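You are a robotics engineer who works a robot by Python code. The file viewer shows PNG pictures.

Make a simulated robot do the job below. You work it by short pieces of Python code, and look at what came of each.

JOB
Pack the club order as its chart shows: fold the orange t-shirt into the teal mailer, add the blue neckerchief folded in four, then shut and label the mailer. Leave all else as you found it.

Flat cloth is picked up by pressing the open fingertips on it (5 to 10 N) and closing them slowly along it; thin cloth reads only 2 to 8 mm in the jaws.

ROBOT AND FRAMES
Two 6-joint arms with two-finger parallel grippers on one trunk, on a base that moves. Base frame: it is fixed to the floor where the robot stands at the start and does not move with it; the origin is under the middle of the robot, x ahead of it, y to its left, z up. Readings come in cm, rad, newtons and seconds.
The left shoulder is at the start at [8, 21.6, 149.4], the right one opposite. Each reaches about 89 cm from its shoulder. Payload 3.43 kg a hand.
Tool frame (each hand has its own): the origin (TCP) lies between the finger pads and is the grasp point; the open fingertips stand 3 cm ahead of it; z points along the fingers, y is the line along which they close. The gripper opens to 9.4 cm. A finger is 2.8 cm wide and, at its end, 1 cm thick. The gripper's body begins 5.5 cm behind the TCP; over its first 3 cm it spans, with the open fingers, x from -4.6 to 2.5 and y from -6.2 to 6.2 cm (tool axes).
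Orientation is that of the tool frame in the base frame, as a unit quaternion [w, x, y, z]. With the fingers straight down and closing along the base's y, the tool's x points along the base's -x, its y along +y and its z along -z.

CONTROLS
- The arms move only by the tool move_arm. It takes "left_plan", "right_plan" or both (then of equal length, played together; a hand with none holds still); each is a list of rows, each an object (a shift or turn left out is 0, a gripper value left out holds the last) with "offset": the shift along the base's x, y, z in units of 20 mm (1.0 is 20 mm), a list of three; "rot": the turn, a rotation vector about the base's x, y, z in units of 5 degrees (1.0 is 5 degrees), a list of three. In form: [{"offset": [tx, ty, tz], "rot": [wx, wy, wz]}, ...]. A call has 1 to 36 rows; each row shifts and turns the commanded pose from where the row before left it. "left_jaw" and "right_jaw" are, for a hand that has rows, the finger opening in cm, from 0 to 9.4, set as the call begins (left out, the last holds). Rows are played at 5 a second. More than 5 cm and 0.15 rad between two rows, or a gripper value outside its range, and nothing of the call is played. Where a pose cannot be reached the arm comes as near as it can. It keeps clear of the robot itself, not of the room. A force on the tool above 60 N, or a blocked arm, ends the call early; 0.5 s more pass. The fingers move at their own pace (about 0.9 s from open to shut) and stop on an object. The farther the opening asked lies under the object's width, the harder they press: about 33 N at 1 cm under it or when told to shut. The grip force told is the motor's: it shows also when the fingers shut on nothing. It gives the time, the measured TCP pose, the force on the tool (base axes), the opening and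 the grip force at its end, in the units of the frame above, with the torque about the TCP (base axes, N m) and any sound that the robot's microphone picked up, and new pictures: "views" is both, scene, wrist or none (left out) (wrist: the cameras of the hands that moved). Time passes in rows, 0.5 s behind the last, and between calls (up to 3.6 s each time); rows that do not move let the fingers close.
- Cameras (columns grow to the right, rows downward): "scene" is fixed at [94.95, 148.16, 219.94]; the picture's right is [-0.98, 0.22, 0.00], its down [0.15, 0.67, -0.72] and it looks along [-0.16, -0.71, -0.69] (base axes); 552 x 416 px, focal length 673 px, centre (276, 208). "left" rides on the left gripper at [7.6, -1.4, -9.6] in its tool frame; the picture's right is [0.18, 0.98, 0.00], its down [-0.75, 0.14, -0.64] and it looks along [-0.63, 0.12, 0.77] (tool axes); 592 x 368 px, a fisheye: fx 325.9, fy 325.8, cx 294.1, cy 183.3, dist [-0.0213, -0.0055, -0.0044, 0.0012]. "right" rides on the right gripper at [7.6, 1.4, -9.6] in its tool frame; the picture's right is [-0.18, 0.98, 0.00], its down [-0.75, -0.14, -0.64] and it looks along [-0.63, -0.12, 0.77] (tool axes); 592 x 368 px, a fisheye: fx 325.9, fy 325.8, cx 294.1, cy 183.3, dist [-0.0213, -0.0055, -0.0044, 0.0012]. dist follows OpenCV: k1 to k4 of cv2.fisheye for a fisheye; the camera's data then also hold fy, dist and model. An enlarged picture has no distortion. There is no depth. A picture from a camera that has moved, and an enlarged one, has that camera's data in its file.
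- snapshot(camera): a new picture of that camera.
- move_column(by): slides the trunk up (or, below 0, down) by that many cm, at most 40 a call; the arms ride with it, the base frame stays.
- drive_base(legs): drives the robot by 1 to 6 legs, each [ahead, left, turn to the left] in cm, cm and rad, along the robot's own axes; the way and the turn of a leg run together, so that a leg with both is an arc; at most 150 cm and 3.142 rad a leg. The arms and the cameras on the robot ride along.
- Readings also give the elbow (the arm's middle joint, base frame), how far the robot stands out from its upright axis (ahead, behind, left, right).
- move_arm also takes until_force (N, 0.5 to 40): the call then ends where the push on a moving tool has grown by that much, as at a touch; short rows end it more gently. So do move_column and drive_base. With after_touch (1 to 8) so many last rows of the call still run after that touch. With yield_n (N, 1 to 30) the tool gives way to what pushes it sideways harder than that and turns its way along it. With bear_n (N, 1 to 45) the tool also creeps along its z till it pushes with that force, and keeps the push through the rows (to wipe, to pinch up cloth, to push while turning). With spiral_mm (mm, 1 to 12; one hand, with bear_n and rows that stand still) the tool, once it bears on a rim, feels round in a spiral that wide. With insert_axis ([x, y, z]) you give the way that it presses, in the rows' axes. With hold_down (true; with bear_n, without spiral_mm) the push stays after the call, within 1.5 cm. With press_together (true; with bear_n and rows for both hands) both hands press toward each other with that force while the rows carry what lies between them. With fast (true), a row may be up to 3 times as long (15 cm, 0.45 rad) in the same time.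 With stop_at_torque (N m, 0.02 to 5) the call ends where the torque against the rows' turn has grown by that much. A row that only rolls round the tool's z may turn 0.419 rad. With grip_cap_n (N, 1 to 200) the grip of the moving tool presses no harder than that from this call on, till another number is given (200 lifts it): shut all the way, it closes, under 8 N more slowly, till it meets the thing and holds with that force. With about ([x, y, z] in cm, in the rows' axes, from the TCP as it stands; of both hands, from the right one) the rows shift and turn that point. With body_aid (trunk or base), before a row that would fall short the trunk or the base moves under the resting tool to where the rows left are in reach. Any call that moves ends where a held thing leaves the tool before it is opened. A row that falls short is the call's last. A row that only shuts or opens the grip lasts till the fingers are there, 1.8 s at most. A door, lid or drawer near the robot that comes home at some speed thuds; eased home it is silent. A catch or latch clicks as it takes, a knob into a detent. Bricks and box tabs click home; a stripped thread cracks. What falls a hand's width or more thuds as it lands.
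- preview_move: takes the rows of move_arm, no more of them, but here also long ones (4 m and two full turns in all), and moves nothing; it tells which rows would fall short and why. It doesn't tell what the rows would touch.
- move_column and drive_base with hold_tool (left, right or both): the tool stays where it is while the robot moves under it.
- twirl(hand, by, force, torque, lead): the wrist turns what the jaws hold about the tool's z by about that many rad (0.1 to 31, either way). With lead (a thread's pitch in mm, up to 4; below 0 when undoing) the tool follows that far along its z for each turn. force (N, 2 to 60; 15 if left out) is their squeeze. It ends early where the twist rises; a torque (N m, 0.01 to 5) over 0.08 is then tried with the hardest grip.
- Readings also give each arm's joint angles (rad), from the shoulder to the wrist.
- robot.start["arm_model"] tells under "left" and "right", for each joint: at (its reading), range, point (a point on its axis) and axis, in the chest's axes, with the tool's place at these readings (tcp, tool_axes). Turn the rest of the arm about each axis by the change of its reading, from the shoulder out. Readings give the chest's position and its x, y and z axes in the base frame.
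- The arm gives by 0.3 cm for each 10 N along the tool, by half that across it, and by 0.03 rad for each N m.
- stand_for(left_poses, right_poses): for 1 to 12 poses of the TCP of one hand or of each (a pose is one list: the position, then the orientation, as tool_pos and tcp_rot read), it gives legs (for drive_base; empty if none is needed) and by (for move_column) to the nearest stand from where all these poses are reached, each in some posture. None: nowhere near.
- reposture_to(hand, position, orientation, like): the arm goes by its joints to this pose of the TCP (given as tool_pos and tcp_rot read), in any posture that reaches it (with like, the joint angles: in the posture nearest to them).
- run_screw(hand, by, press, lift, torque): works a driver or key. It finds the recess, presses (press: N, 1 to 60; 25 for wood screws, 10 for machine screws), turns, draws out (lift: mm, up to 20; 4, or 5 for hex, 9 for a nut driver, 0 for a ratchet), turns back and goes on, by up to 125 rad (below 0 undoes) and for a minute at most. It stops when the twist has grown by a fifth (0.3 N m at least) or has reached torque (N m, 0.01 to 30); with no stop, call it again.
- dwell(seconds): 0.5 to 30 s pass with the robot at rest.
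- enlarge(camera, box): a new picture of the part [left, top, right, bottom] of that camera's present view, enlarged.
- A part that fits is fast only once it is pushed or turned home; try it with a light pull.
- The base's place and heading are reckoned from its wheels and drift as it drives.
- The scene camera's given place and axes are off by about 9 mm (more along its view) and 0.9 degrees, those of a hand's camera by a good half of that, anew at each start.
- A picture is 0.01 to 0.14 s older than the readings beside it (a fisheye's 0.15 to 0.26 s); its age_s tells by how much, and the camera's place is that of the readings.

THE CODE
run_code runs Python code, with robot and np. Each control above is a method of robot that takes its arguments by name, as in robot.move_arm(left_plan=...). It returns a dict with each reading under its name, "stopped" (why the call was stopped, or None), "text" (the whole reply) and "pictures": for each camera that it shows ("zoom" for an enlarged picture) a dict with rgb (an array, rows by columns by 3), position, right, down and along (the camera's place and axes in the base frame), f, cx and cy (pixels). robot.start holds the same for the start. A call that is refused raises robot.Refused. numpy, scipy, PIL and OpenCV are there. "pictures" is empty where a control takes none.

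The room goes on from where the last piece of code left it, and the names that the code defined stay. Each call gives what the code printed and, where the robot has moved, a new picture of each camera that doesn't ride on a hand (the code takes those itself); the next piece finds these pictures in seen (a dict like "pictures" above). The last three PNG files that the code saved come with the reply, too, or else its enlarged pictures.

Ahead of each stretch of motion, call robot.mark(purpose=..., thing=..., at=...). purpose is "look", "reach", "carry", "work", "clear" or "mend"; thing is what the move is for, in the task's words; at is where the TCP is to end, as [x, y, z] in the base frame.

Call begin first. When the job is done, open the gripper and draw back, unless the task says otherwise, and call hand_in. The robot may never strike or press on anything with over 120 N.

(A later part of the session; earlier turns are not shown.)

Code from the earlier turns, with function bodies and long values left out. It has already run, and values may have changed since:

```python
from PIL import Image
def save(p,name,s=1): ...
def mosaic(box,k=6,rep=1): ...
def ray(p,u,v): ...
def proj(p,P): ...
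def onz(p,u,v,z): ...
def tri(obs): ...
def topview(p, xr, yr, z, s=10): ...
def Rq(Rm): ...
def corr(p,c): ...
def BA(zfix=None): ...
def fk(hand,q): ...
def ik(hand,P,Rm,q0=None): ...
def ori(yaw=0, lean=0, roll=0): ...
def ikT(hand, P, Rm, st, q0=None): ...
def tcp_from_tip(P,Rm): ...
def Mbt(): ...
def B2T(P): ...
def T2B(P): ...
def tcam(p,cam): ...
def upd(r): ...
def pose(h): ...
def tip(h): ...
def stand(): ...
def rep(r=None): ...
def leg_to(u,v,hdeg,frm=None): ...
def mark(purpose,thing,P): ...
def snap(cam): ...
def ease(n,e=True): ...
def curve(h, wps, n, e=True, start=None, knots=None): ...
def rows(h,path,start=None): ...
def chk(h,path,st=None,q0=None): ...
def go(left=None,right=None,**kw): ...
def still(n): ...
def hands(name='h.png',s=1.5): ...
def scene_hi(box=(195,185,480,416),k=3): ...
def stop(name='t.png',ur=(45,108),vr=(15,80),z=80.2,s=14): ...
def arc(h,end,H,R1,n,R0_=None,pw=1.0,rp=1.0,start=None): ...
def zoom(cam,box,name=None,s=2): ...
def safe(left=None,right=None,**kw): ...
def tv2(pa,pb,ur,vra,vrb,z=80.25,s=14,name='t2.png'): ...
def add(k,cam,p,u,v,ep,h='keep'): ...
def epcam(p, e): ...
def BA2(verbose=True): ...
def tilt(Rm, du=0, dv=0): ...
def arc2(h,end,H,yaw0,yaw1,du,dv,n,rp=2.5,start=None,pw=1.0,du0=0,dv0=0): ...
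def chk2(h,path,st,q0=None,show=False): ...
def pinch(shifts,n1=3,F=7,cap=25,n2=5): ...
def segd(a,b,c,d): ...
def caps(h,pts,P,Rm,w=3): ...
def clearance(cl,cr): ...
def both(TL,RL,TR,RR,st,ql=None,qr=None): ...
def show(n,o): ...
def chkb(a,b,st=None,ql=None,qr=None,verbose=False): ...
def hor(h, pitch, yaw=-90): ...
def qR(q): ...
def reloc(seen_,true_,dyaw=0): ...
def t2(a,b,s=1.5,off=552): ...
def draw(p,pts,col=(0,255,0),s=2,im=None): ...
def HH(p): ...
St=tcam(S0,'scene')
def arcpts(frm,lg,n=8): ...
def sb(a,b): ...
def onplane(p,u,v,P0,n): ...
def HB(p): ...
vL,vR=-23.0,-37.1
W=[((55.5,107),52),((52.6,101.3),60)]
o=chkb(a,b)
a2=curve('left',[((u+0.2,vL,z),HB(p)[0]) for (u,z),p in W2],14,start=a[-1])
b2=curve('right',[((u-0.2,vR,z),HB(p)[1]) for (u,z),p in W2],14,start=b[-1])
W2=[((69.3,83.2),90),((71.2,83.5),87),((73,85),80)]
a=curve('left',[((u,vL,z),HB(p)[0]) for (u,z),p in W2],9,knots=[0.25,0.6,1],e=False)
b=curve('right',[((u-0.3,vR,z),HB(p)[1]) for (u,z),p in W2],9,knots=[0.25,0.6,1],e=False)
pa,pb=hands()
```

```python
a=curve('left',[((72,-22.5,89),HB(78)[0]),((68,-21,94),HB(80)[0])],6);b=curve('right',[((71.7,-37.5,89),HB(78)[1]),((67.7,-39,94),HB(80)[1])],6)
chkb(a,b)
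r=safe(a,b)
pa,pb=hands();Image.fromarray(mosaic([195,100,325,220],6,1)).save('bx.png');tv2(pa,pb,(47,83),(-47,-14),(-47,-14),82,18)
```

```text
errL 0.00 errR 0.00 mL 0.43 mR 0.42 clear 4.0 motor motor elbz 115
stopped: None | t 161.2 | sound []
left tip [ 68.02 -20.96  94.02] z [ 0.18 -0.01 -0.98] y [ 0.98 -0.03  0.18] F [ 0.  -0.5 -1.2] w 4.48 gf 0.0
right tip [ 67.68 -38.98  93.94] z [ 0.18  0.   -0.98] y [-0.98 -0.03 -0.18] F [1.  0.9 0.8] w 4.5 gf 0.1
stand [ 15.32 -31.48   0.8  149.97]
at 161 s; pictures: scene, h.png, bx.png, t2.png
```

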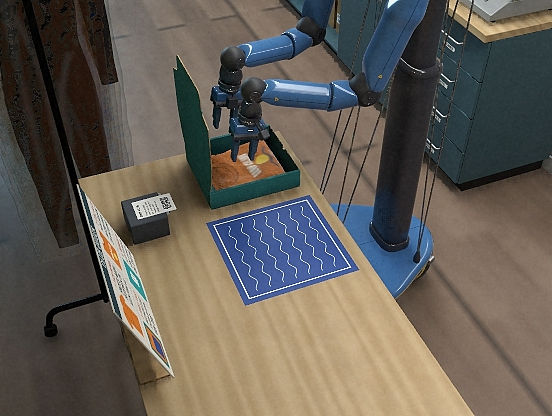

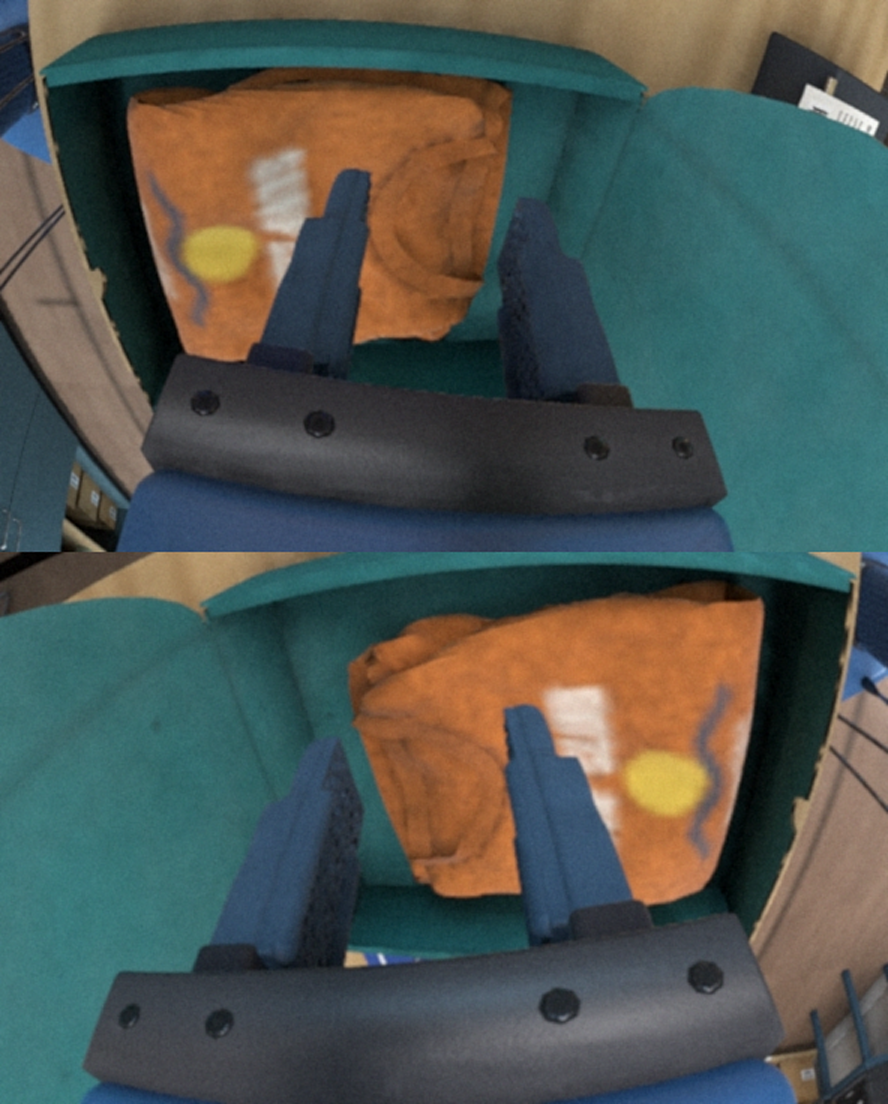

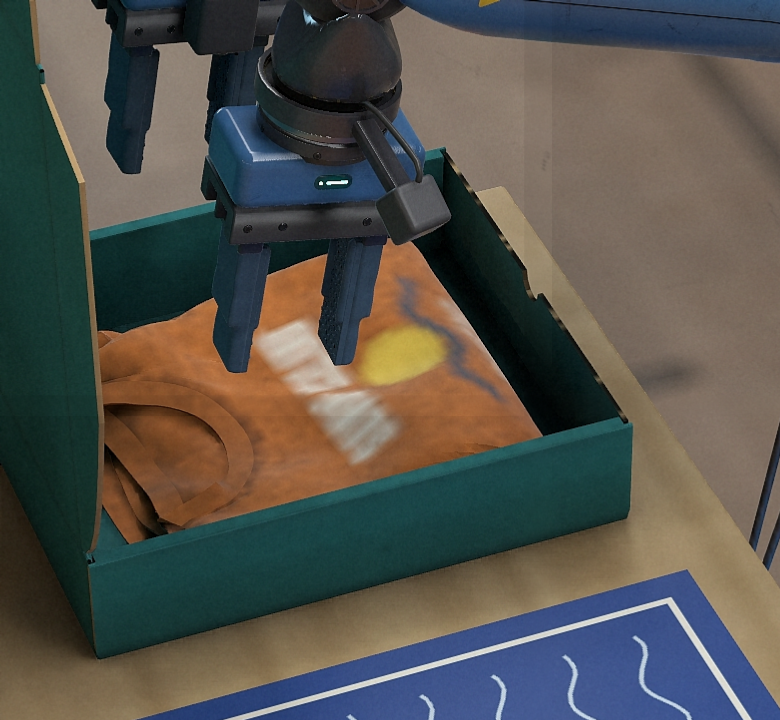

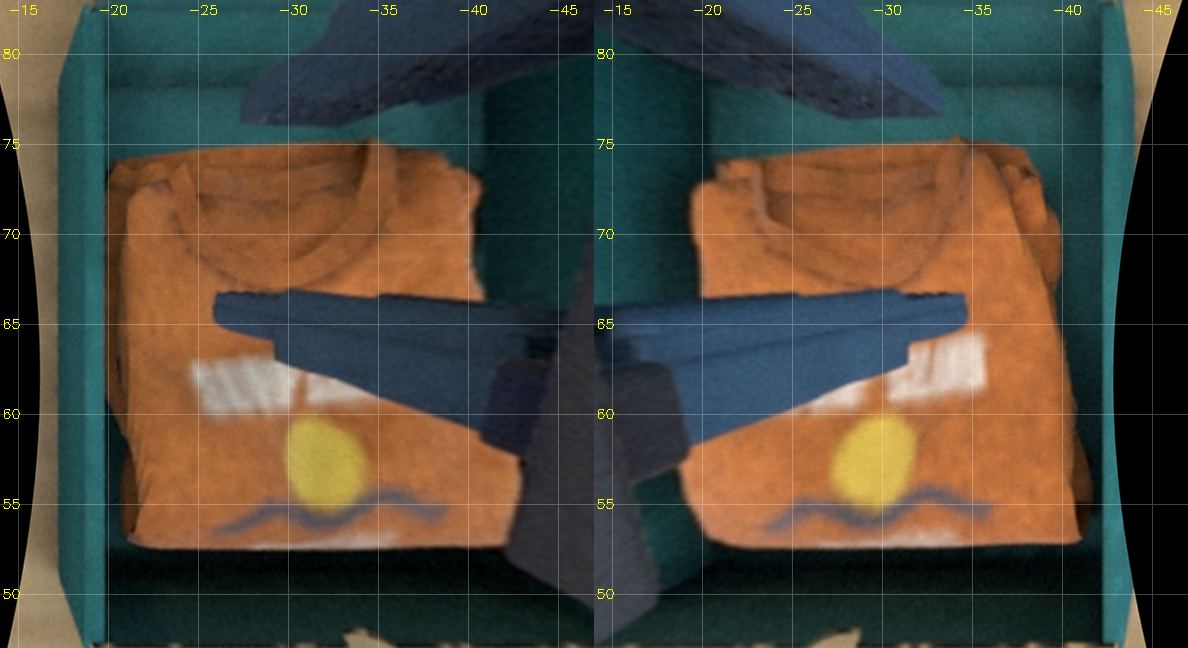

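```python
A=tcam(pa,'left');B=tcam(pb,'right')
def t3(a,b,c=None,org=(195,100),k=6):
    o=[(A,a[0]/1.5,a[1]/1.5),(B,b[0]/1.5,(b[1]-552)/1.5)]
    if c is not None:o.append((St,org[0]+c[0]/k,org[1]+c[1]/k))
    return tri(o)
print('sun',t3((220,253),(666,783),(402,355)))
print('wave r',t3((203,321),(723,686),(403,278)),'wave l',t3((153,174),(702,856),(500,398)))
print('tip r',t3((481,287),(356,720)),'tip l',t3((496,152),(420,880)))
z=zoom('left',(60,20,380,260),'z1.png',1.8);z2=zoom('right',(200,0,540,260),'z2.png',1.8)
```

```text
sun (array([ 57.8 , -30.72,  83.49]), array([0.08, 0.04, 0.05]))
wave r (array([ 55.47, -36.72,  83.61]), array([0.15, 0.04, 0.13])) wave l (array([ 54.44, -25.15,  83.55]), array([0.08, 0.13, 0.1 ]))
tip r (array([ 75.03, -34.59,  82.43]), array([0.03, 0.03])) tip l (array([ 73.06, -23.26,  83.99]), array([0.1, 0.1]))
at 161 s; pictures: z1.png, z2.png
```

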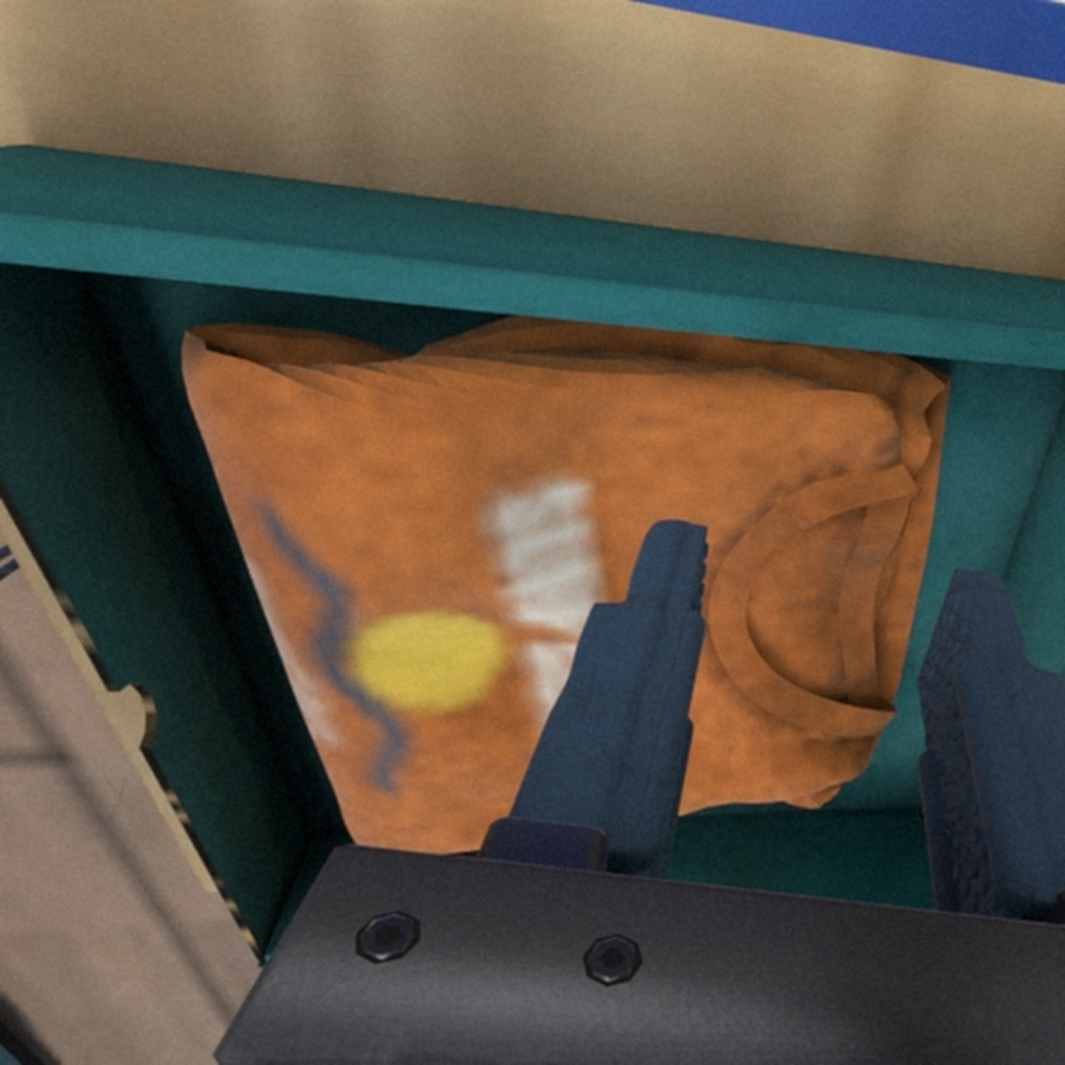

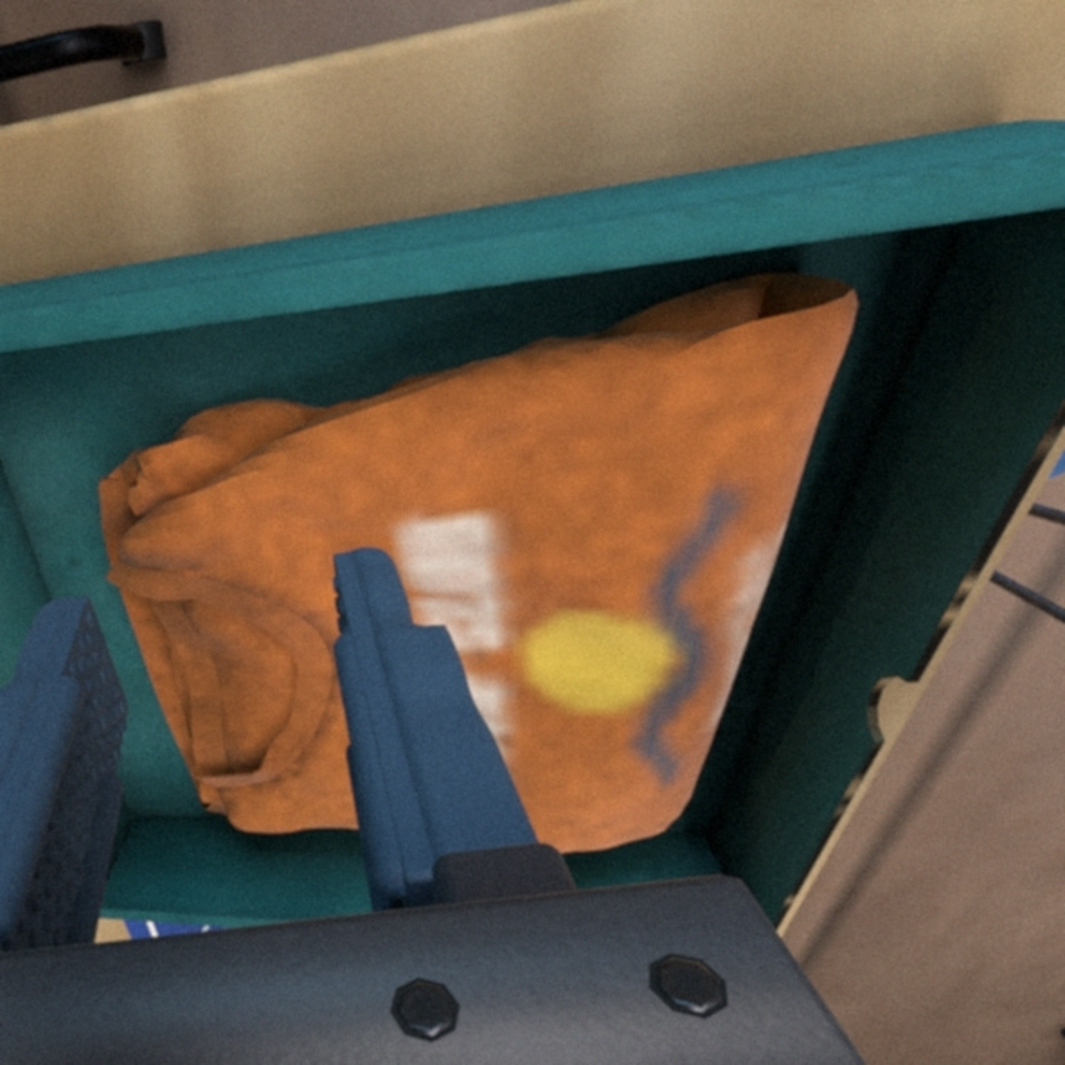

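```python
RLs,RRs=HB(74)
a=curve('left',[((70.3,-22.8,86),RLs),((70.6,-22.8,81.95),RLs)],8,knots=[0.6,1]);b=curve('right',[((71.5,-36,86),RRs),((71.9,-36,81.9),RRs)],8,knots=[0.6,1])
chkb(a,b)
mark('reach','orange t-shirt',(70.5,-29.5,84.8))
r=safe(a,b,left_jaw=0.3,right_jaw=0.3)
a=curve('left',[((75.0,-23.5,81.85),RLs),((75.0,-23.5,84.5),RLs),((71,-22,92),HB(78)[0])],14,knots=[0.5,0.68,1]);b=curve('right',[((75.0,-36.7,81.8),RRs),((75.0,-36.7,84.5),RRs),((71,-38.5,92),HB(78)[1])],14,knots=[0.5,0.68,1])
chkb(a,b)
mark('work','orange t-shirt',(74.2,-30,84.7))
r=safe(a,b)
pa,pb=hands();Image.fromarray(mosaic([195,100,325,220],6,1)).save('bx.png');tv2(pa,pb,(47,83),(-47,-14),(-47,-14),82,18)
```

```text
errL 0.00 errR 0.00 mL 0.48 mR 0.48 clear 3.1 motor motor elbz 115
stopped: None | t 163.6 | sound []
left tip [ 70.64 -22.84  81.94] z [ 0.27 -0.01 -0.96] y [ 0.96 -0.03  0.27] F [-0.3 -0.   0.9] w 0.26 gf 0.0
right tip [ 71.93 -35.98  81.94] z [ 0.27  0.01 -0.96] y [-0.96 -0.04 -0.27] F [-0.6  0.   0.8] w 0.21 gf 0.0
stand [ 15.33 -31.49   0.8  149.97]
errL 0.00 errR 0.00 mL 0.55 mR 0.55 clear 3.0 motor motor elbz 116
stopped: None | t 167.1 | sound []
left tip [ 71.02 -22.07  92.02] z [ 0.21 -0.01 -0.98] y [ 0.98 -0.03  0.21] F [ 1.   0.1 -1. ] w 0.26 gf 0.2
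right tip [ 70.99 -38.53  91.98] z [ 0.21  0.01 -0.98] y [-0.98 -0.03 -0.21] F [-0.9  1.1 -0.8] w 0.21 gf 0.0
stand [ 15.33 -31.49   0.8  149.97]
at 167 s; pictures: scene, h.png, bx.png, t2.png
```

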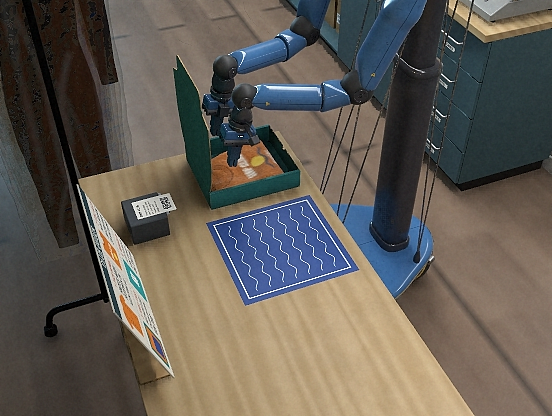

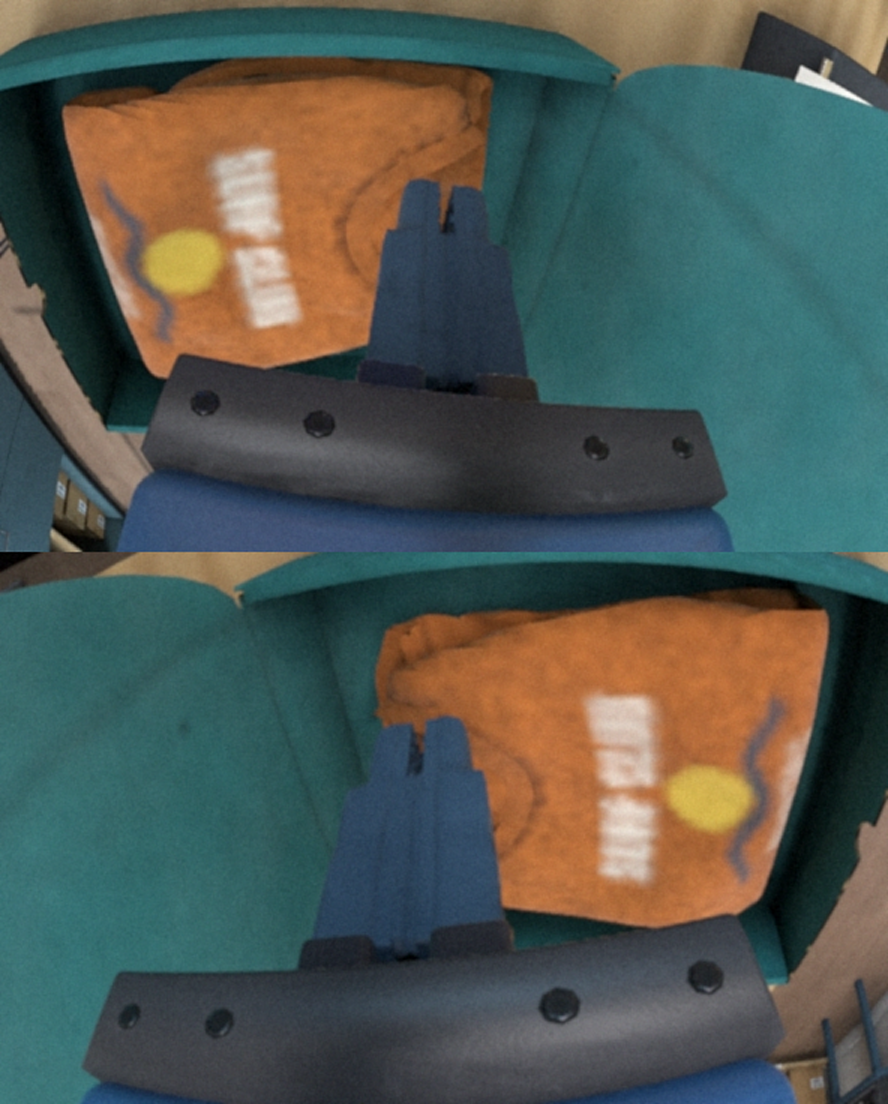

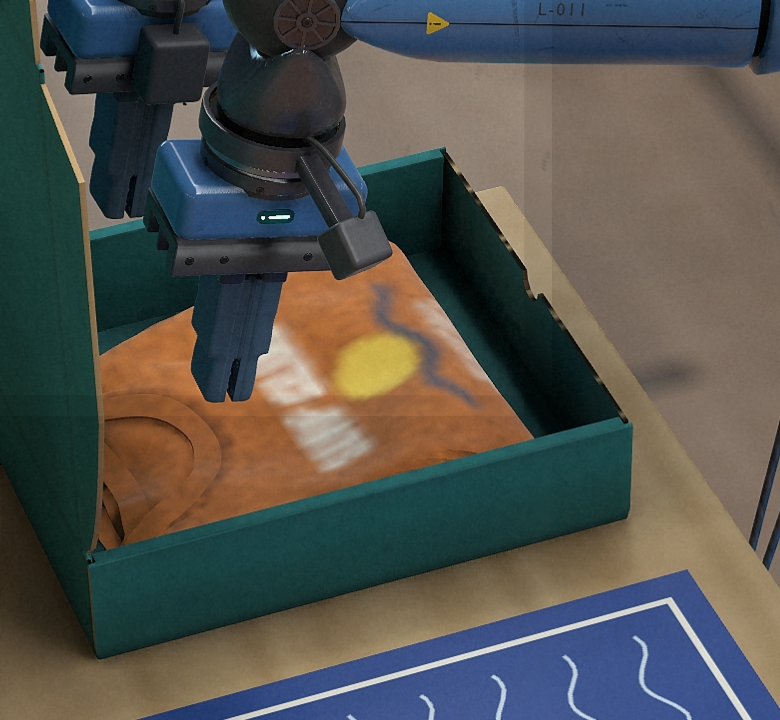

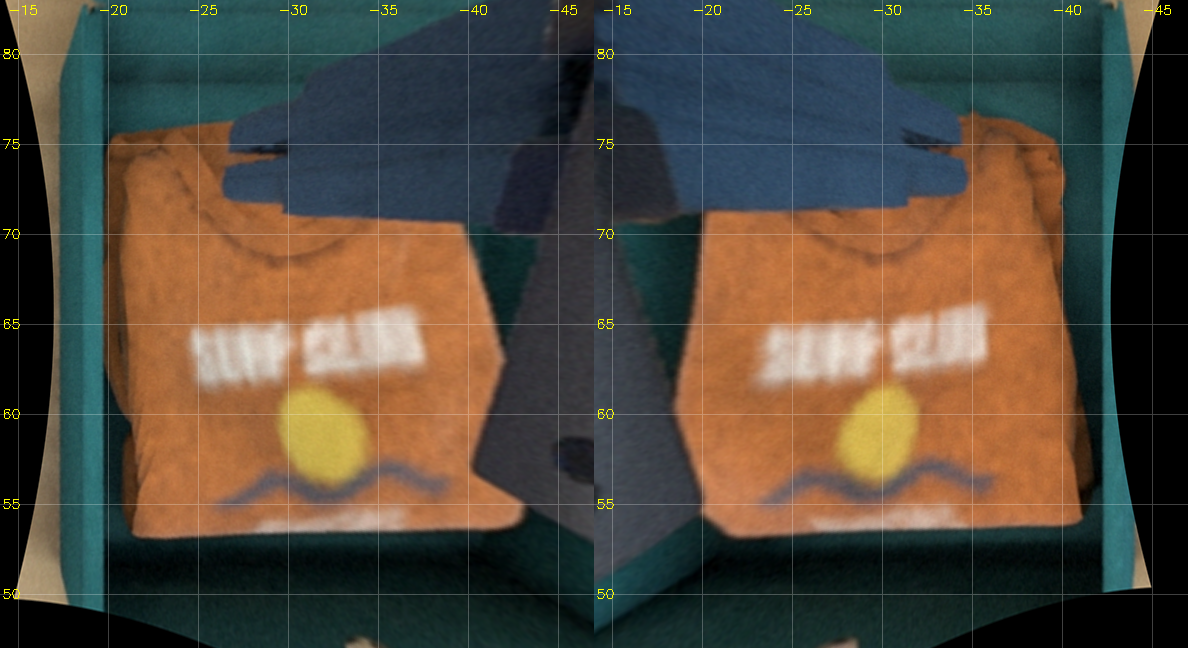

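```python
RLs,RRs=HB(70)
a=curve('left',[((71.8,-22.8,85.5),RLs),((72.0,-22.8,81.85),RLs),((72.6,-22.9,81.8),RLs),((76.2,-23.3,81.7),RLs),((76.0,-23.3,84.5),RLs),((68,-21,94),HB(78)[0])],24,knots=[0.18,0.33,0.4,0.62,0.73,1],e=False)
b=curve('right',[((72.6,-36.2,85.5),RRs),((72.9,-36.2,81.8),RRs),((73.4,-36.3,81.75),RRs),((76.1,-36.7,81.65),RRs),((75.9,-36.7,84.5),RRs),((68,-39,94),HB(78)[1])],24,knots=[0.18,0.33,0.4,0.62,0.73,1],e=False)
chkb(a,b)
mark('work','orange t-shirt',(75.1,-30,84.5))
r=safe(a,b)
pa,pb=hands();tv2(pa,pb,(47,83),(-47,-14),(-47,-14),82,18)
z=zoom('left',(60,20,400,260),'z1.png',1.8)
```

```text
errL 0.00 errR 0.00 mL 0.46 mR 0.46 clear 3.3 motor motor elbz 115
stopped: None | t 172.5 | sound []
left tip [ 67.99 -20.96  94.04] z [ 0.21 -0.01 -0.98] y [ 0.98 -0.04  0.21] F [-0.7 -0.2 -0.7] w 0.26 gf 0.1
right tip [ 68.   -39.    94.02] z [ 0.21  0.01 -0.98] y [-0.98 -0.04 -0.21] F [-1.   0.7  1. ] w 0.21 gf 0.0
stand [ 15.32 -31.48   0.8  149.97]
at 173 s; pictures: scene, h.png, t2.png, z1.png
```

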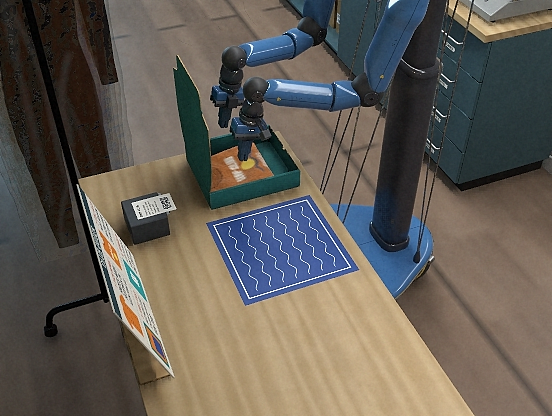

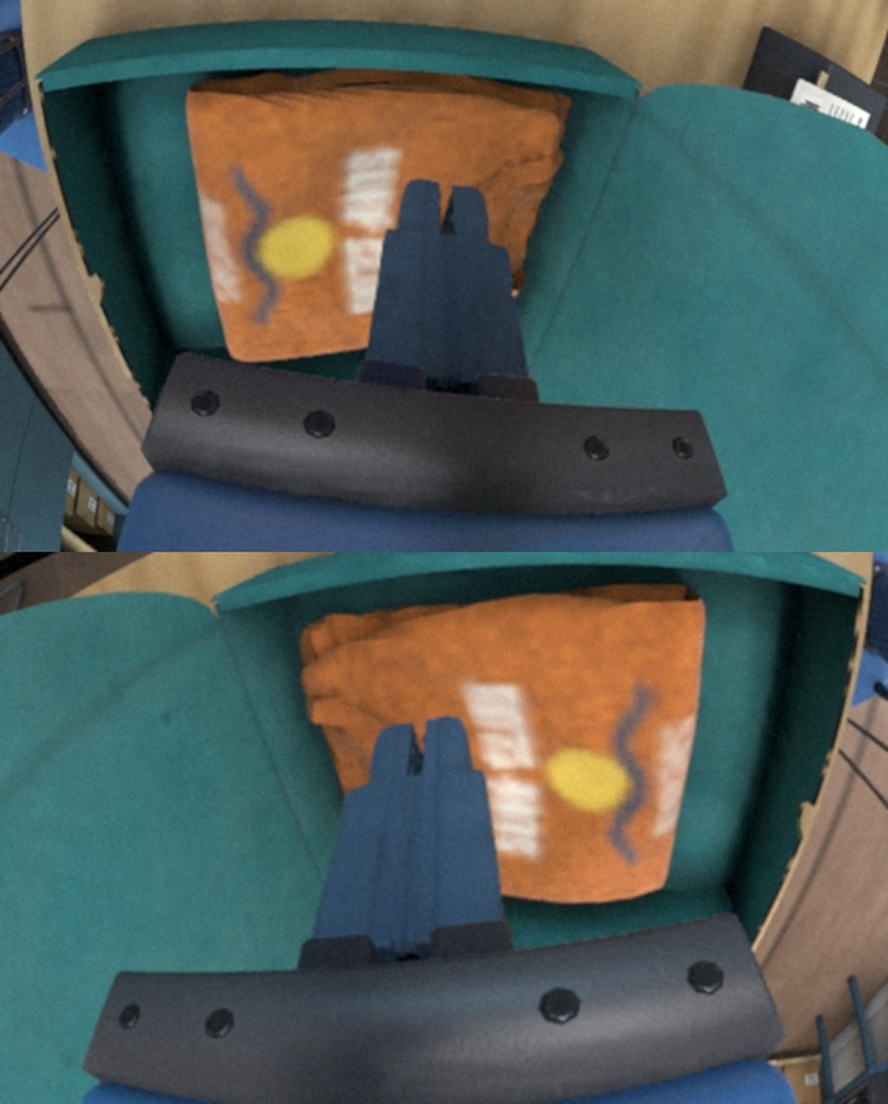

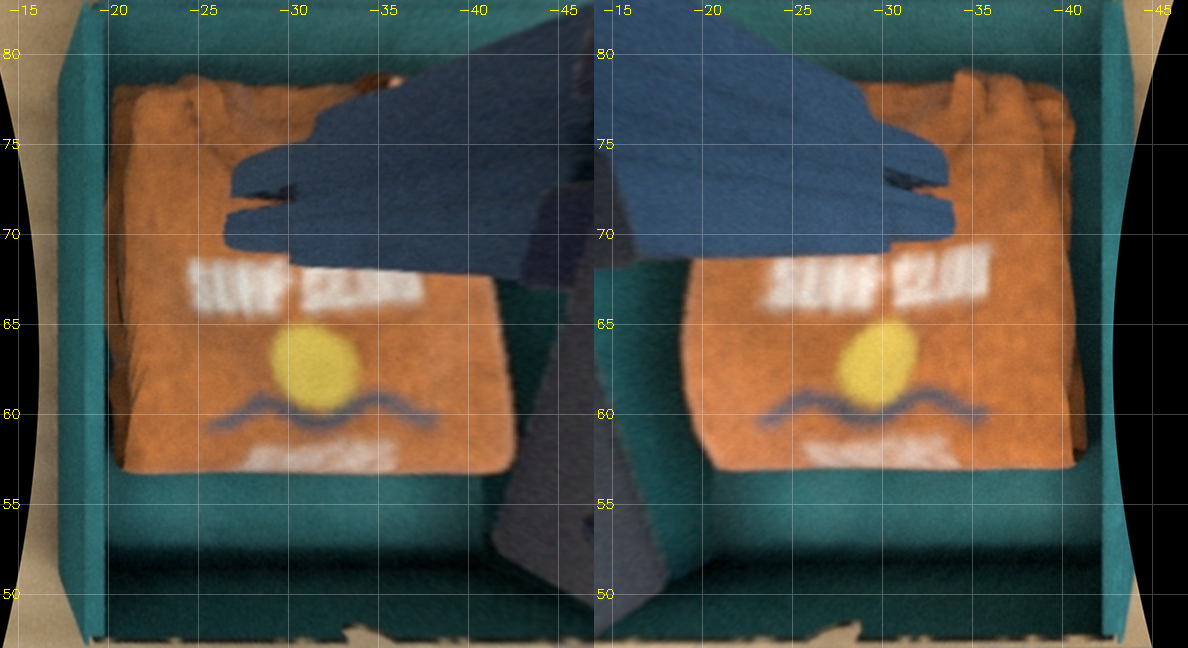

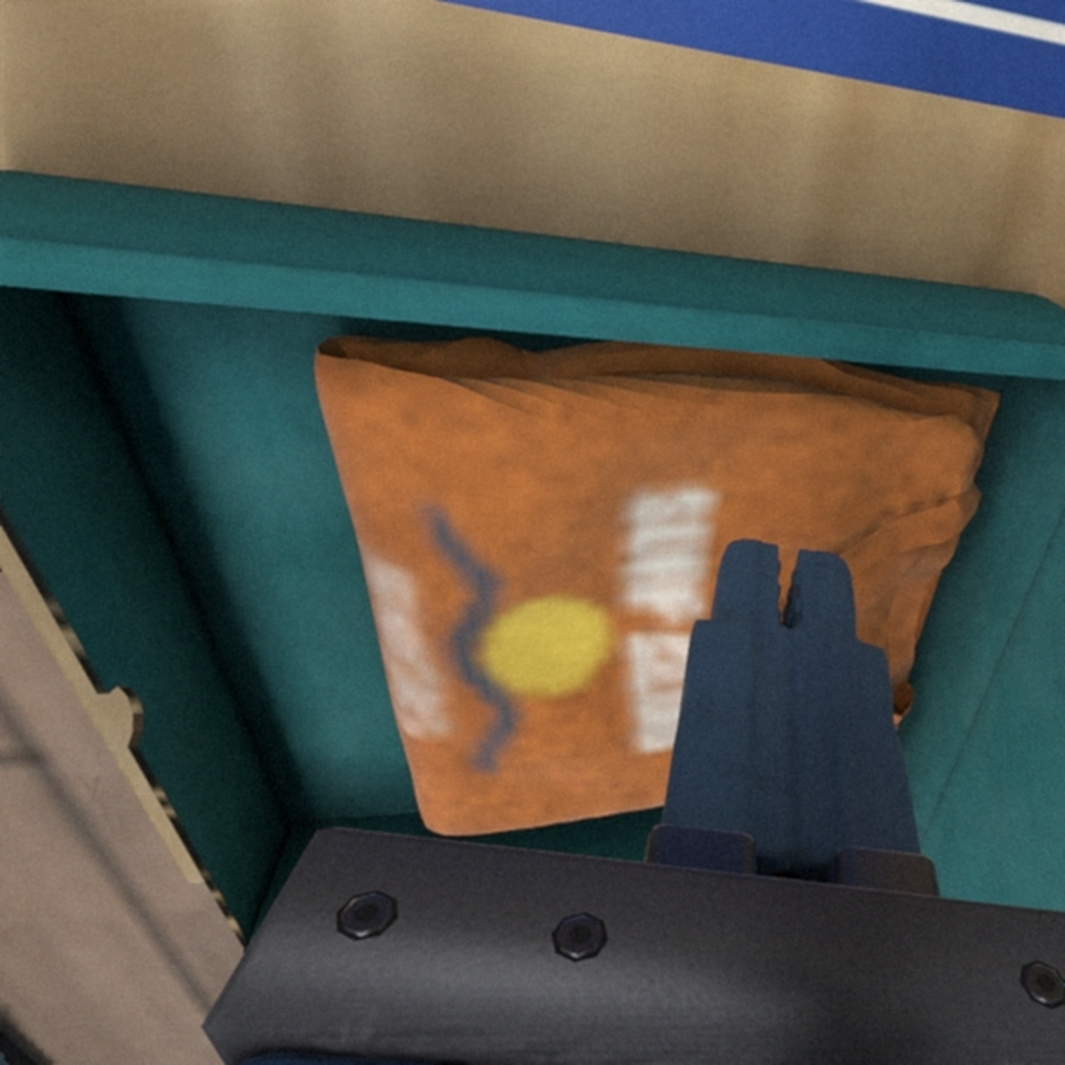

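```python
RLs,RRs=HB(88)
a=curve('left',[((61,-23.8,86),RLs),((60.3,-23.8,81.6),RLs)],8,knots=[0.62,1]);b=curve('right',[((61,-37.8,86),RRs),((60.4,-37.8,81.6),RRs)],8,knots=[0.62,1])
chkb(a,b)
mark('mend','orange t-shirt',(56,-30.7,84.6))
r=safe(a,b)
a=curve('left',[((55.8,-23.9,81.55),RLs)],7);b=curve('right',[((55.8,-37.9,81.55),RRs)],7)
r=safe(a,b)
a=curve('left',[((55.8,-23.9,84.5),RLs),((57,-21,93),HB(84)[0])],7,knots=[0.35,1]);b=curve('right',[((55.8,-37.9,84.5),RRs),((57,-38.5,93),HB(84)[1])],7,knots=[0.35,1])
r=safe(a,b)
pa,pb=hands();tv2(pa,pb,(47,83),(-47,-14),(-47,-14),82,18)
Image.fromarray(mosaic([195,100,325,220],6,1)).save('bx.png')
```

```text
errL 0.00 errR 0.00 mL 0.46 mR 0.46 clear 3.6 motor motor elbz 114
stopped: None | t 174.6 | sound []
left tip [ 60.31 -23.83  81.62] z [ 0.04  0.   -1.  ] y [ 1.   -0.03  0.04] F [-0.3 -0.4  2.8] w 0.26 gf 0.1
right tip [ 60.4  -37.77  81.62] z [ 0.03 -0.   -1.  ] y [-1.   -0.03 -0.03] F [-0.9  0.8  0.9] w 0.21 gf 0.1
stand [ 15.33 -31.49   0.8  149.97]
stopped: None | t 176.5 | sound []
left tip [ 55.79 -23.9   81.53] z [ 0.03 -0.   -1.  ] y [ 1.   -0.04  0.03] F [1.7 0.2 1.1] w 0.26 gf 0.0
right tip [ 55.87 -37.91  81.58] z [ 0.04  0.01 -1.  ] y [-1.   -0.03 -0.04] F [ 1.   2.4 -0.2] w 0.21 gf 0.1
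stand [ 15.33 -31.49   0.8  149.97]
stopped: None | t 178.5 | sound []
left tip [ 57.   -20.96  93.02] z [ 0.1 -0.  -1. ] y [ 0.99 -0.03  0.1 ] F [ 0.2 -0.2 -0.9] w 0.26 gf 0.0
right tip [ 56.96 -38.48  92.92] z [ 0.1  -0.   -0.99] y [-0.99 -0.04 -0.1 ] F [-1.5  0.4  2. ] w 0.21 gf 0.0
stand [ 15.33 -31.49   0.8  149.97]
at 178 s; pictures: scene, h.png, t2.png, bx.png
```

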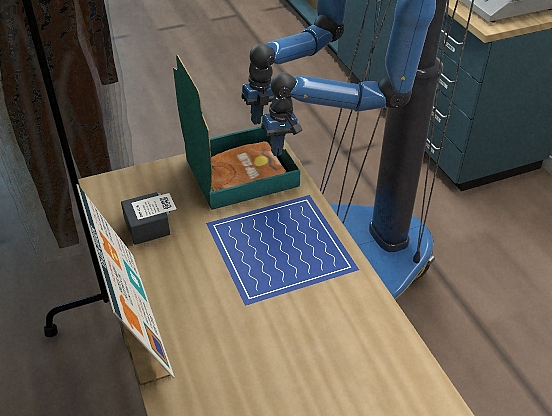

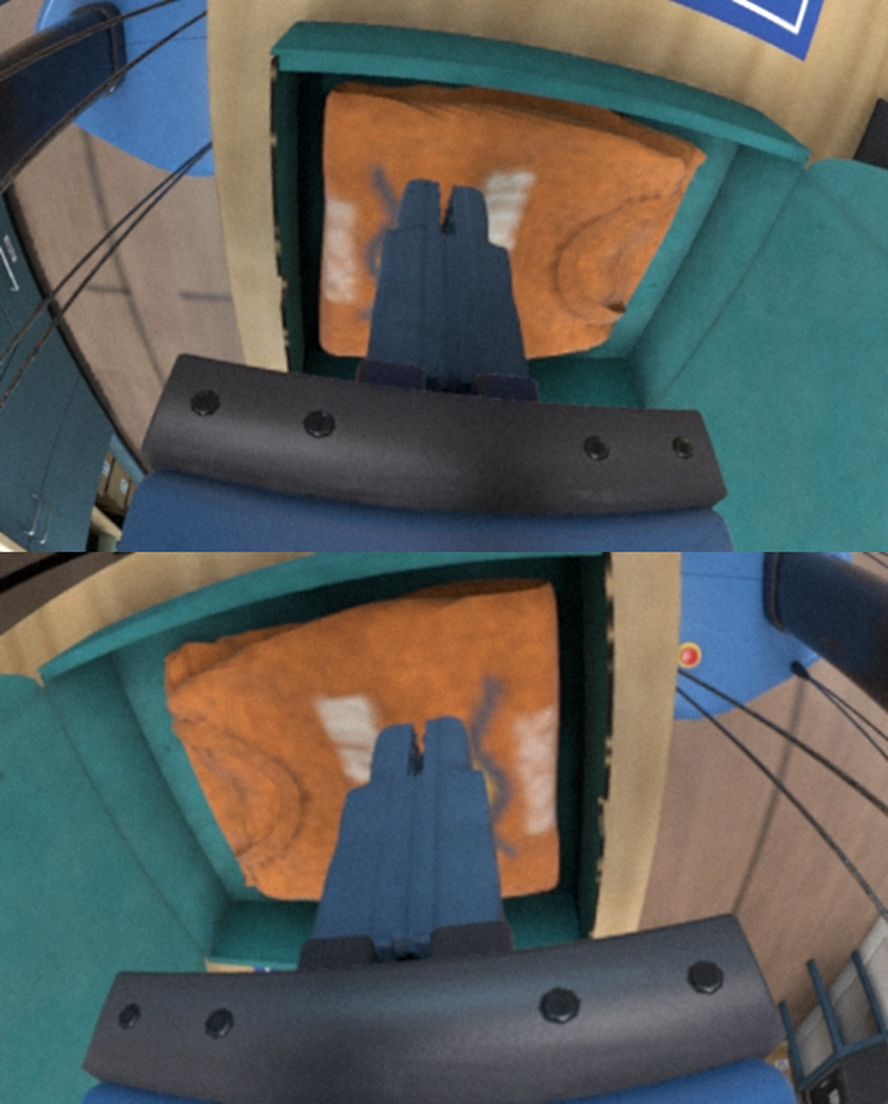

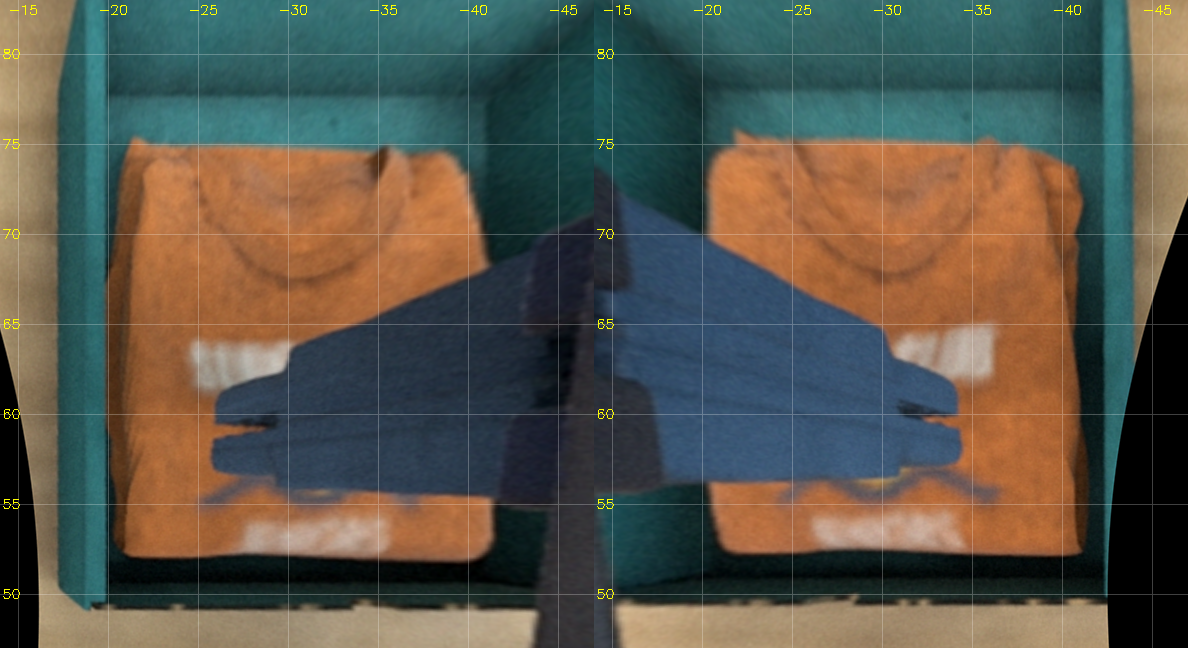

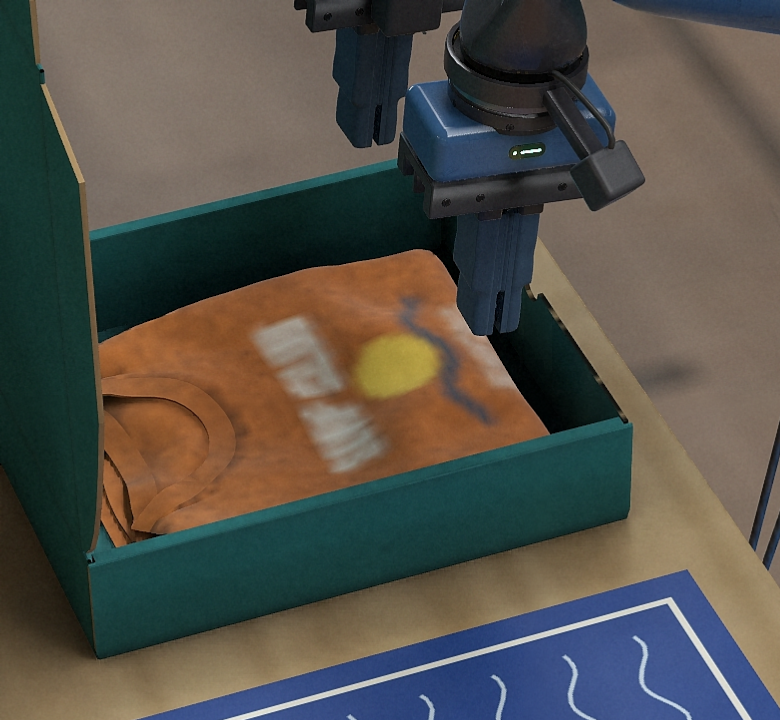

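```python
K=[((4,80.1),0,0),((4,98.5),-12,-5),((13,91),-8,15),((24.5,81),-5,40)]
best=[]
for hd in (0,-15,-30):
  for bv in (14,22,30):
    for bu in (22,25):
      for cz in (138,143):
        st=(bu,bv,hd,cz);ql=qr=None;mm=9;cc=99
        for (v,z),du,dv in K:
            o=both((80.6,v,z),tilt(ori(0),du*0.5,dv),(51.2,v,z),tilt(ori(0),du,dv),st,ql,qr);ql,qr=o['ql'],o['qr']
            mm=min(mm,o['ml']-o['el'],o['mr']-o['er'],ql[3]-0.25,qr[3]-0.25);cc=min(cc,o['c'][0])
        best.append((round(mm,2),round(cc,1),st))
best.sort(reverse=True);print(best[:10])
```

```text
[(np.float64(0.06), np.float64(-3.4), (22, 22, -30, 143)), (np.float64(0.03), np.float64(-2.4), (25, 30, -30, 143)), (np.float64(0.03), np.float64(-3.8), (25, 22, -30, 143)), (np.float64(-0.03), np.float64(-2.4), (25, 22, -15, 143)), (np.float64(-0.37), np.float64(-5.0), (25, 14, -15, 143)), (np.float64(-0.76), np.float64(-0.5), (25, 14, 0, 143)), (np.float64(-0.96), np.float64(-2.0), (22, 30, -30, 143)), (np.float64(-1.08), np.float64(-3.5), (22, 14, -15, 143)), (np.float64(-1.38), np.float64(-1.4), (22, 22, -15, 143)), (np.float64(-1.64), np.float64(-6.0), (22, 22, -15, 138))]
at 178 s; pictures: none, as the robot has not moved
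```

```python
def trial(st,K,far='left',verbose=False):
    ql=qr=None;mm=9;cc=99
    for (v,z),duN,duF,dv in K:
        F=((80.6,v,z),tilt(ori(0),duF,dv));N=((51.2,v,z),tilt(ori(0),duN,dv))
        o=both(*(F+N if far=='left' else N+F),st,ql,qr);ql,qr=o['ql'],o['qr']
        mm=min(mm,o['ml']-o['el'],o['mr']-o['er'],ql[3]-0.25,qr[3]-0.25);cc=min(cc,o['c'][0])
        if verbose:show((v,z),o)
    return round(float(mm),2),round(float(cc),1),st
K=[((4,80.1),0,0,0),((4,98.5),-15,-8,0),((13,91),-10,-5,10),((23,81),-5,0,25)]
trial((25,30,-30,143),K,verbose=True)
best=[trial((bu,bv,hd,cz),K) for hd in(-30,-45) for bv in(32,40,48) for bu in(22,25) for cz in(139,144)]
best.sort(reverse=True);print(best[:10])
```

```text
(4, 80.1) L e0.0 m0.34 [-0.3   0.78  0.38  0.   -1.16  0.82] R e0.0 m0.41 [-0.41 -0.15  1.74  0.   -1.59 -0.11] clear 12.8 elb fore
(4, 98.5) L e0.0 m0.18 [-0.34  0.56  1.36 -0.11 -1.83  0.83] R e0.0 m0.11 [-0.38 -0.22  2.37  0.04 -1.89 -0.12] clear 11.6 elb body
(13, 91) L e0.0 m0.35 [-0.13  0.28  1.55  0.08 -1.66  0.67] R e0.0 m0.21 [-0.88 -0.2   2.1  -0.23 -1.8   0.29] clear 9.3 elb wrist
(23, 81) L e0.0 m0.61 [ 0.22  0.12  1.4   0.42 -1.4   0.25] R e0.0 m0.25 [-1.26  0.07  1.46 -0.38 -1.76  0.71] clear -0.1 elb fore
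[(0.15, -1.6, (22, 32, -45, 144)), (0.12, -1.4, (25, 32, -45, 144)), (-0.26, 2.3, (22, 40, -45, 139)), (-0.29, -3.6, (22, 32, -45, 139)), (-0.53, -3.1, (25, 32, -45, 139)), (-0.58, 0.2, (25, 32, -30, 139)), (-0.6, -0.4, (22, 32, -30, 139)), (-0.61, 3.2, (25, 40, -45, 139)), (-1.03, 1.5, (25, 32, -30, 144)), (-1.17, 3.9, (25, 40, -45, 144))]
at 178 s; pictures: none, as the robot has not moved
```

```python
K=[((4,80.1),0,0,0),((1,98.3),-18,-10,0),((10,90.5),-14,-5,8),((20,81),-10,0,20)]
best=[trial((bu,bv,hd,cz),K) for hd in(-25,-35) for bv in(30,34,38) for bu in(24,26.5) for cz in(138,140,142)]
best.sort(reverse=True);print(best[:12])
```

```text
[(0.14, 2.8, (26.5, 30, -35, 142)), (0.14, 2.2, (24, 30, -35, 142)), (0.12, 5.7, (26.5, 34, -35, 142)), (0.07, 2.4, (26.5, 30, -35, 140)), (0.06, 1.7, (24, 30, -35, 140)), (0.05, 5.3, (26.5, 34, -35, 140)), (0.05, 4.5, (24, 34, -35, 140)), (0.04, 3.9, (26.5, 30, -25, 140)), (-0.03, 4.3, (26.5, 30, -25, 142)), (-0.06, 3.7, (26.5, 30, -25, 138)), (-0.09, 3.3, (24, 30, -25, 140)), (-0.1, 3.0, (24, 30, -25, 138))]
at 178 s; pictures: none, as the robot has not moved
```

```python
mark('reach','blue neckerchief',(66,4,83))
r=upd(robot.drive_base(legs=[leg_to(24.5,32.5,-35)]));rep(r)
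pa,pb=hands('h0.png');tv2(pa,pb,(42,95),(-20,35),(-20,35),80.05,11,'t0.png')
```

```text
stopped: None | t 183.1 | sound []
left tip [64.51 15.49 92.97] z [ 0.08 -0.06 -0.99] y [ 0.79 -0.6   0.1 ] F [0.8 0.7 0.7] w 0.26 gf 0.0
right tip [54.27  1.25 92.92] z [ 0.08 -0.06 -0.99] y [-0.83  0.55 -0.11] F [-0.1  0.9 -0.8] w 0.21 gf 0.0
stand [ 24.63  31.1  -34.61 149.97]
at 183 s; pictures: scene, h0.png, t0.png
```

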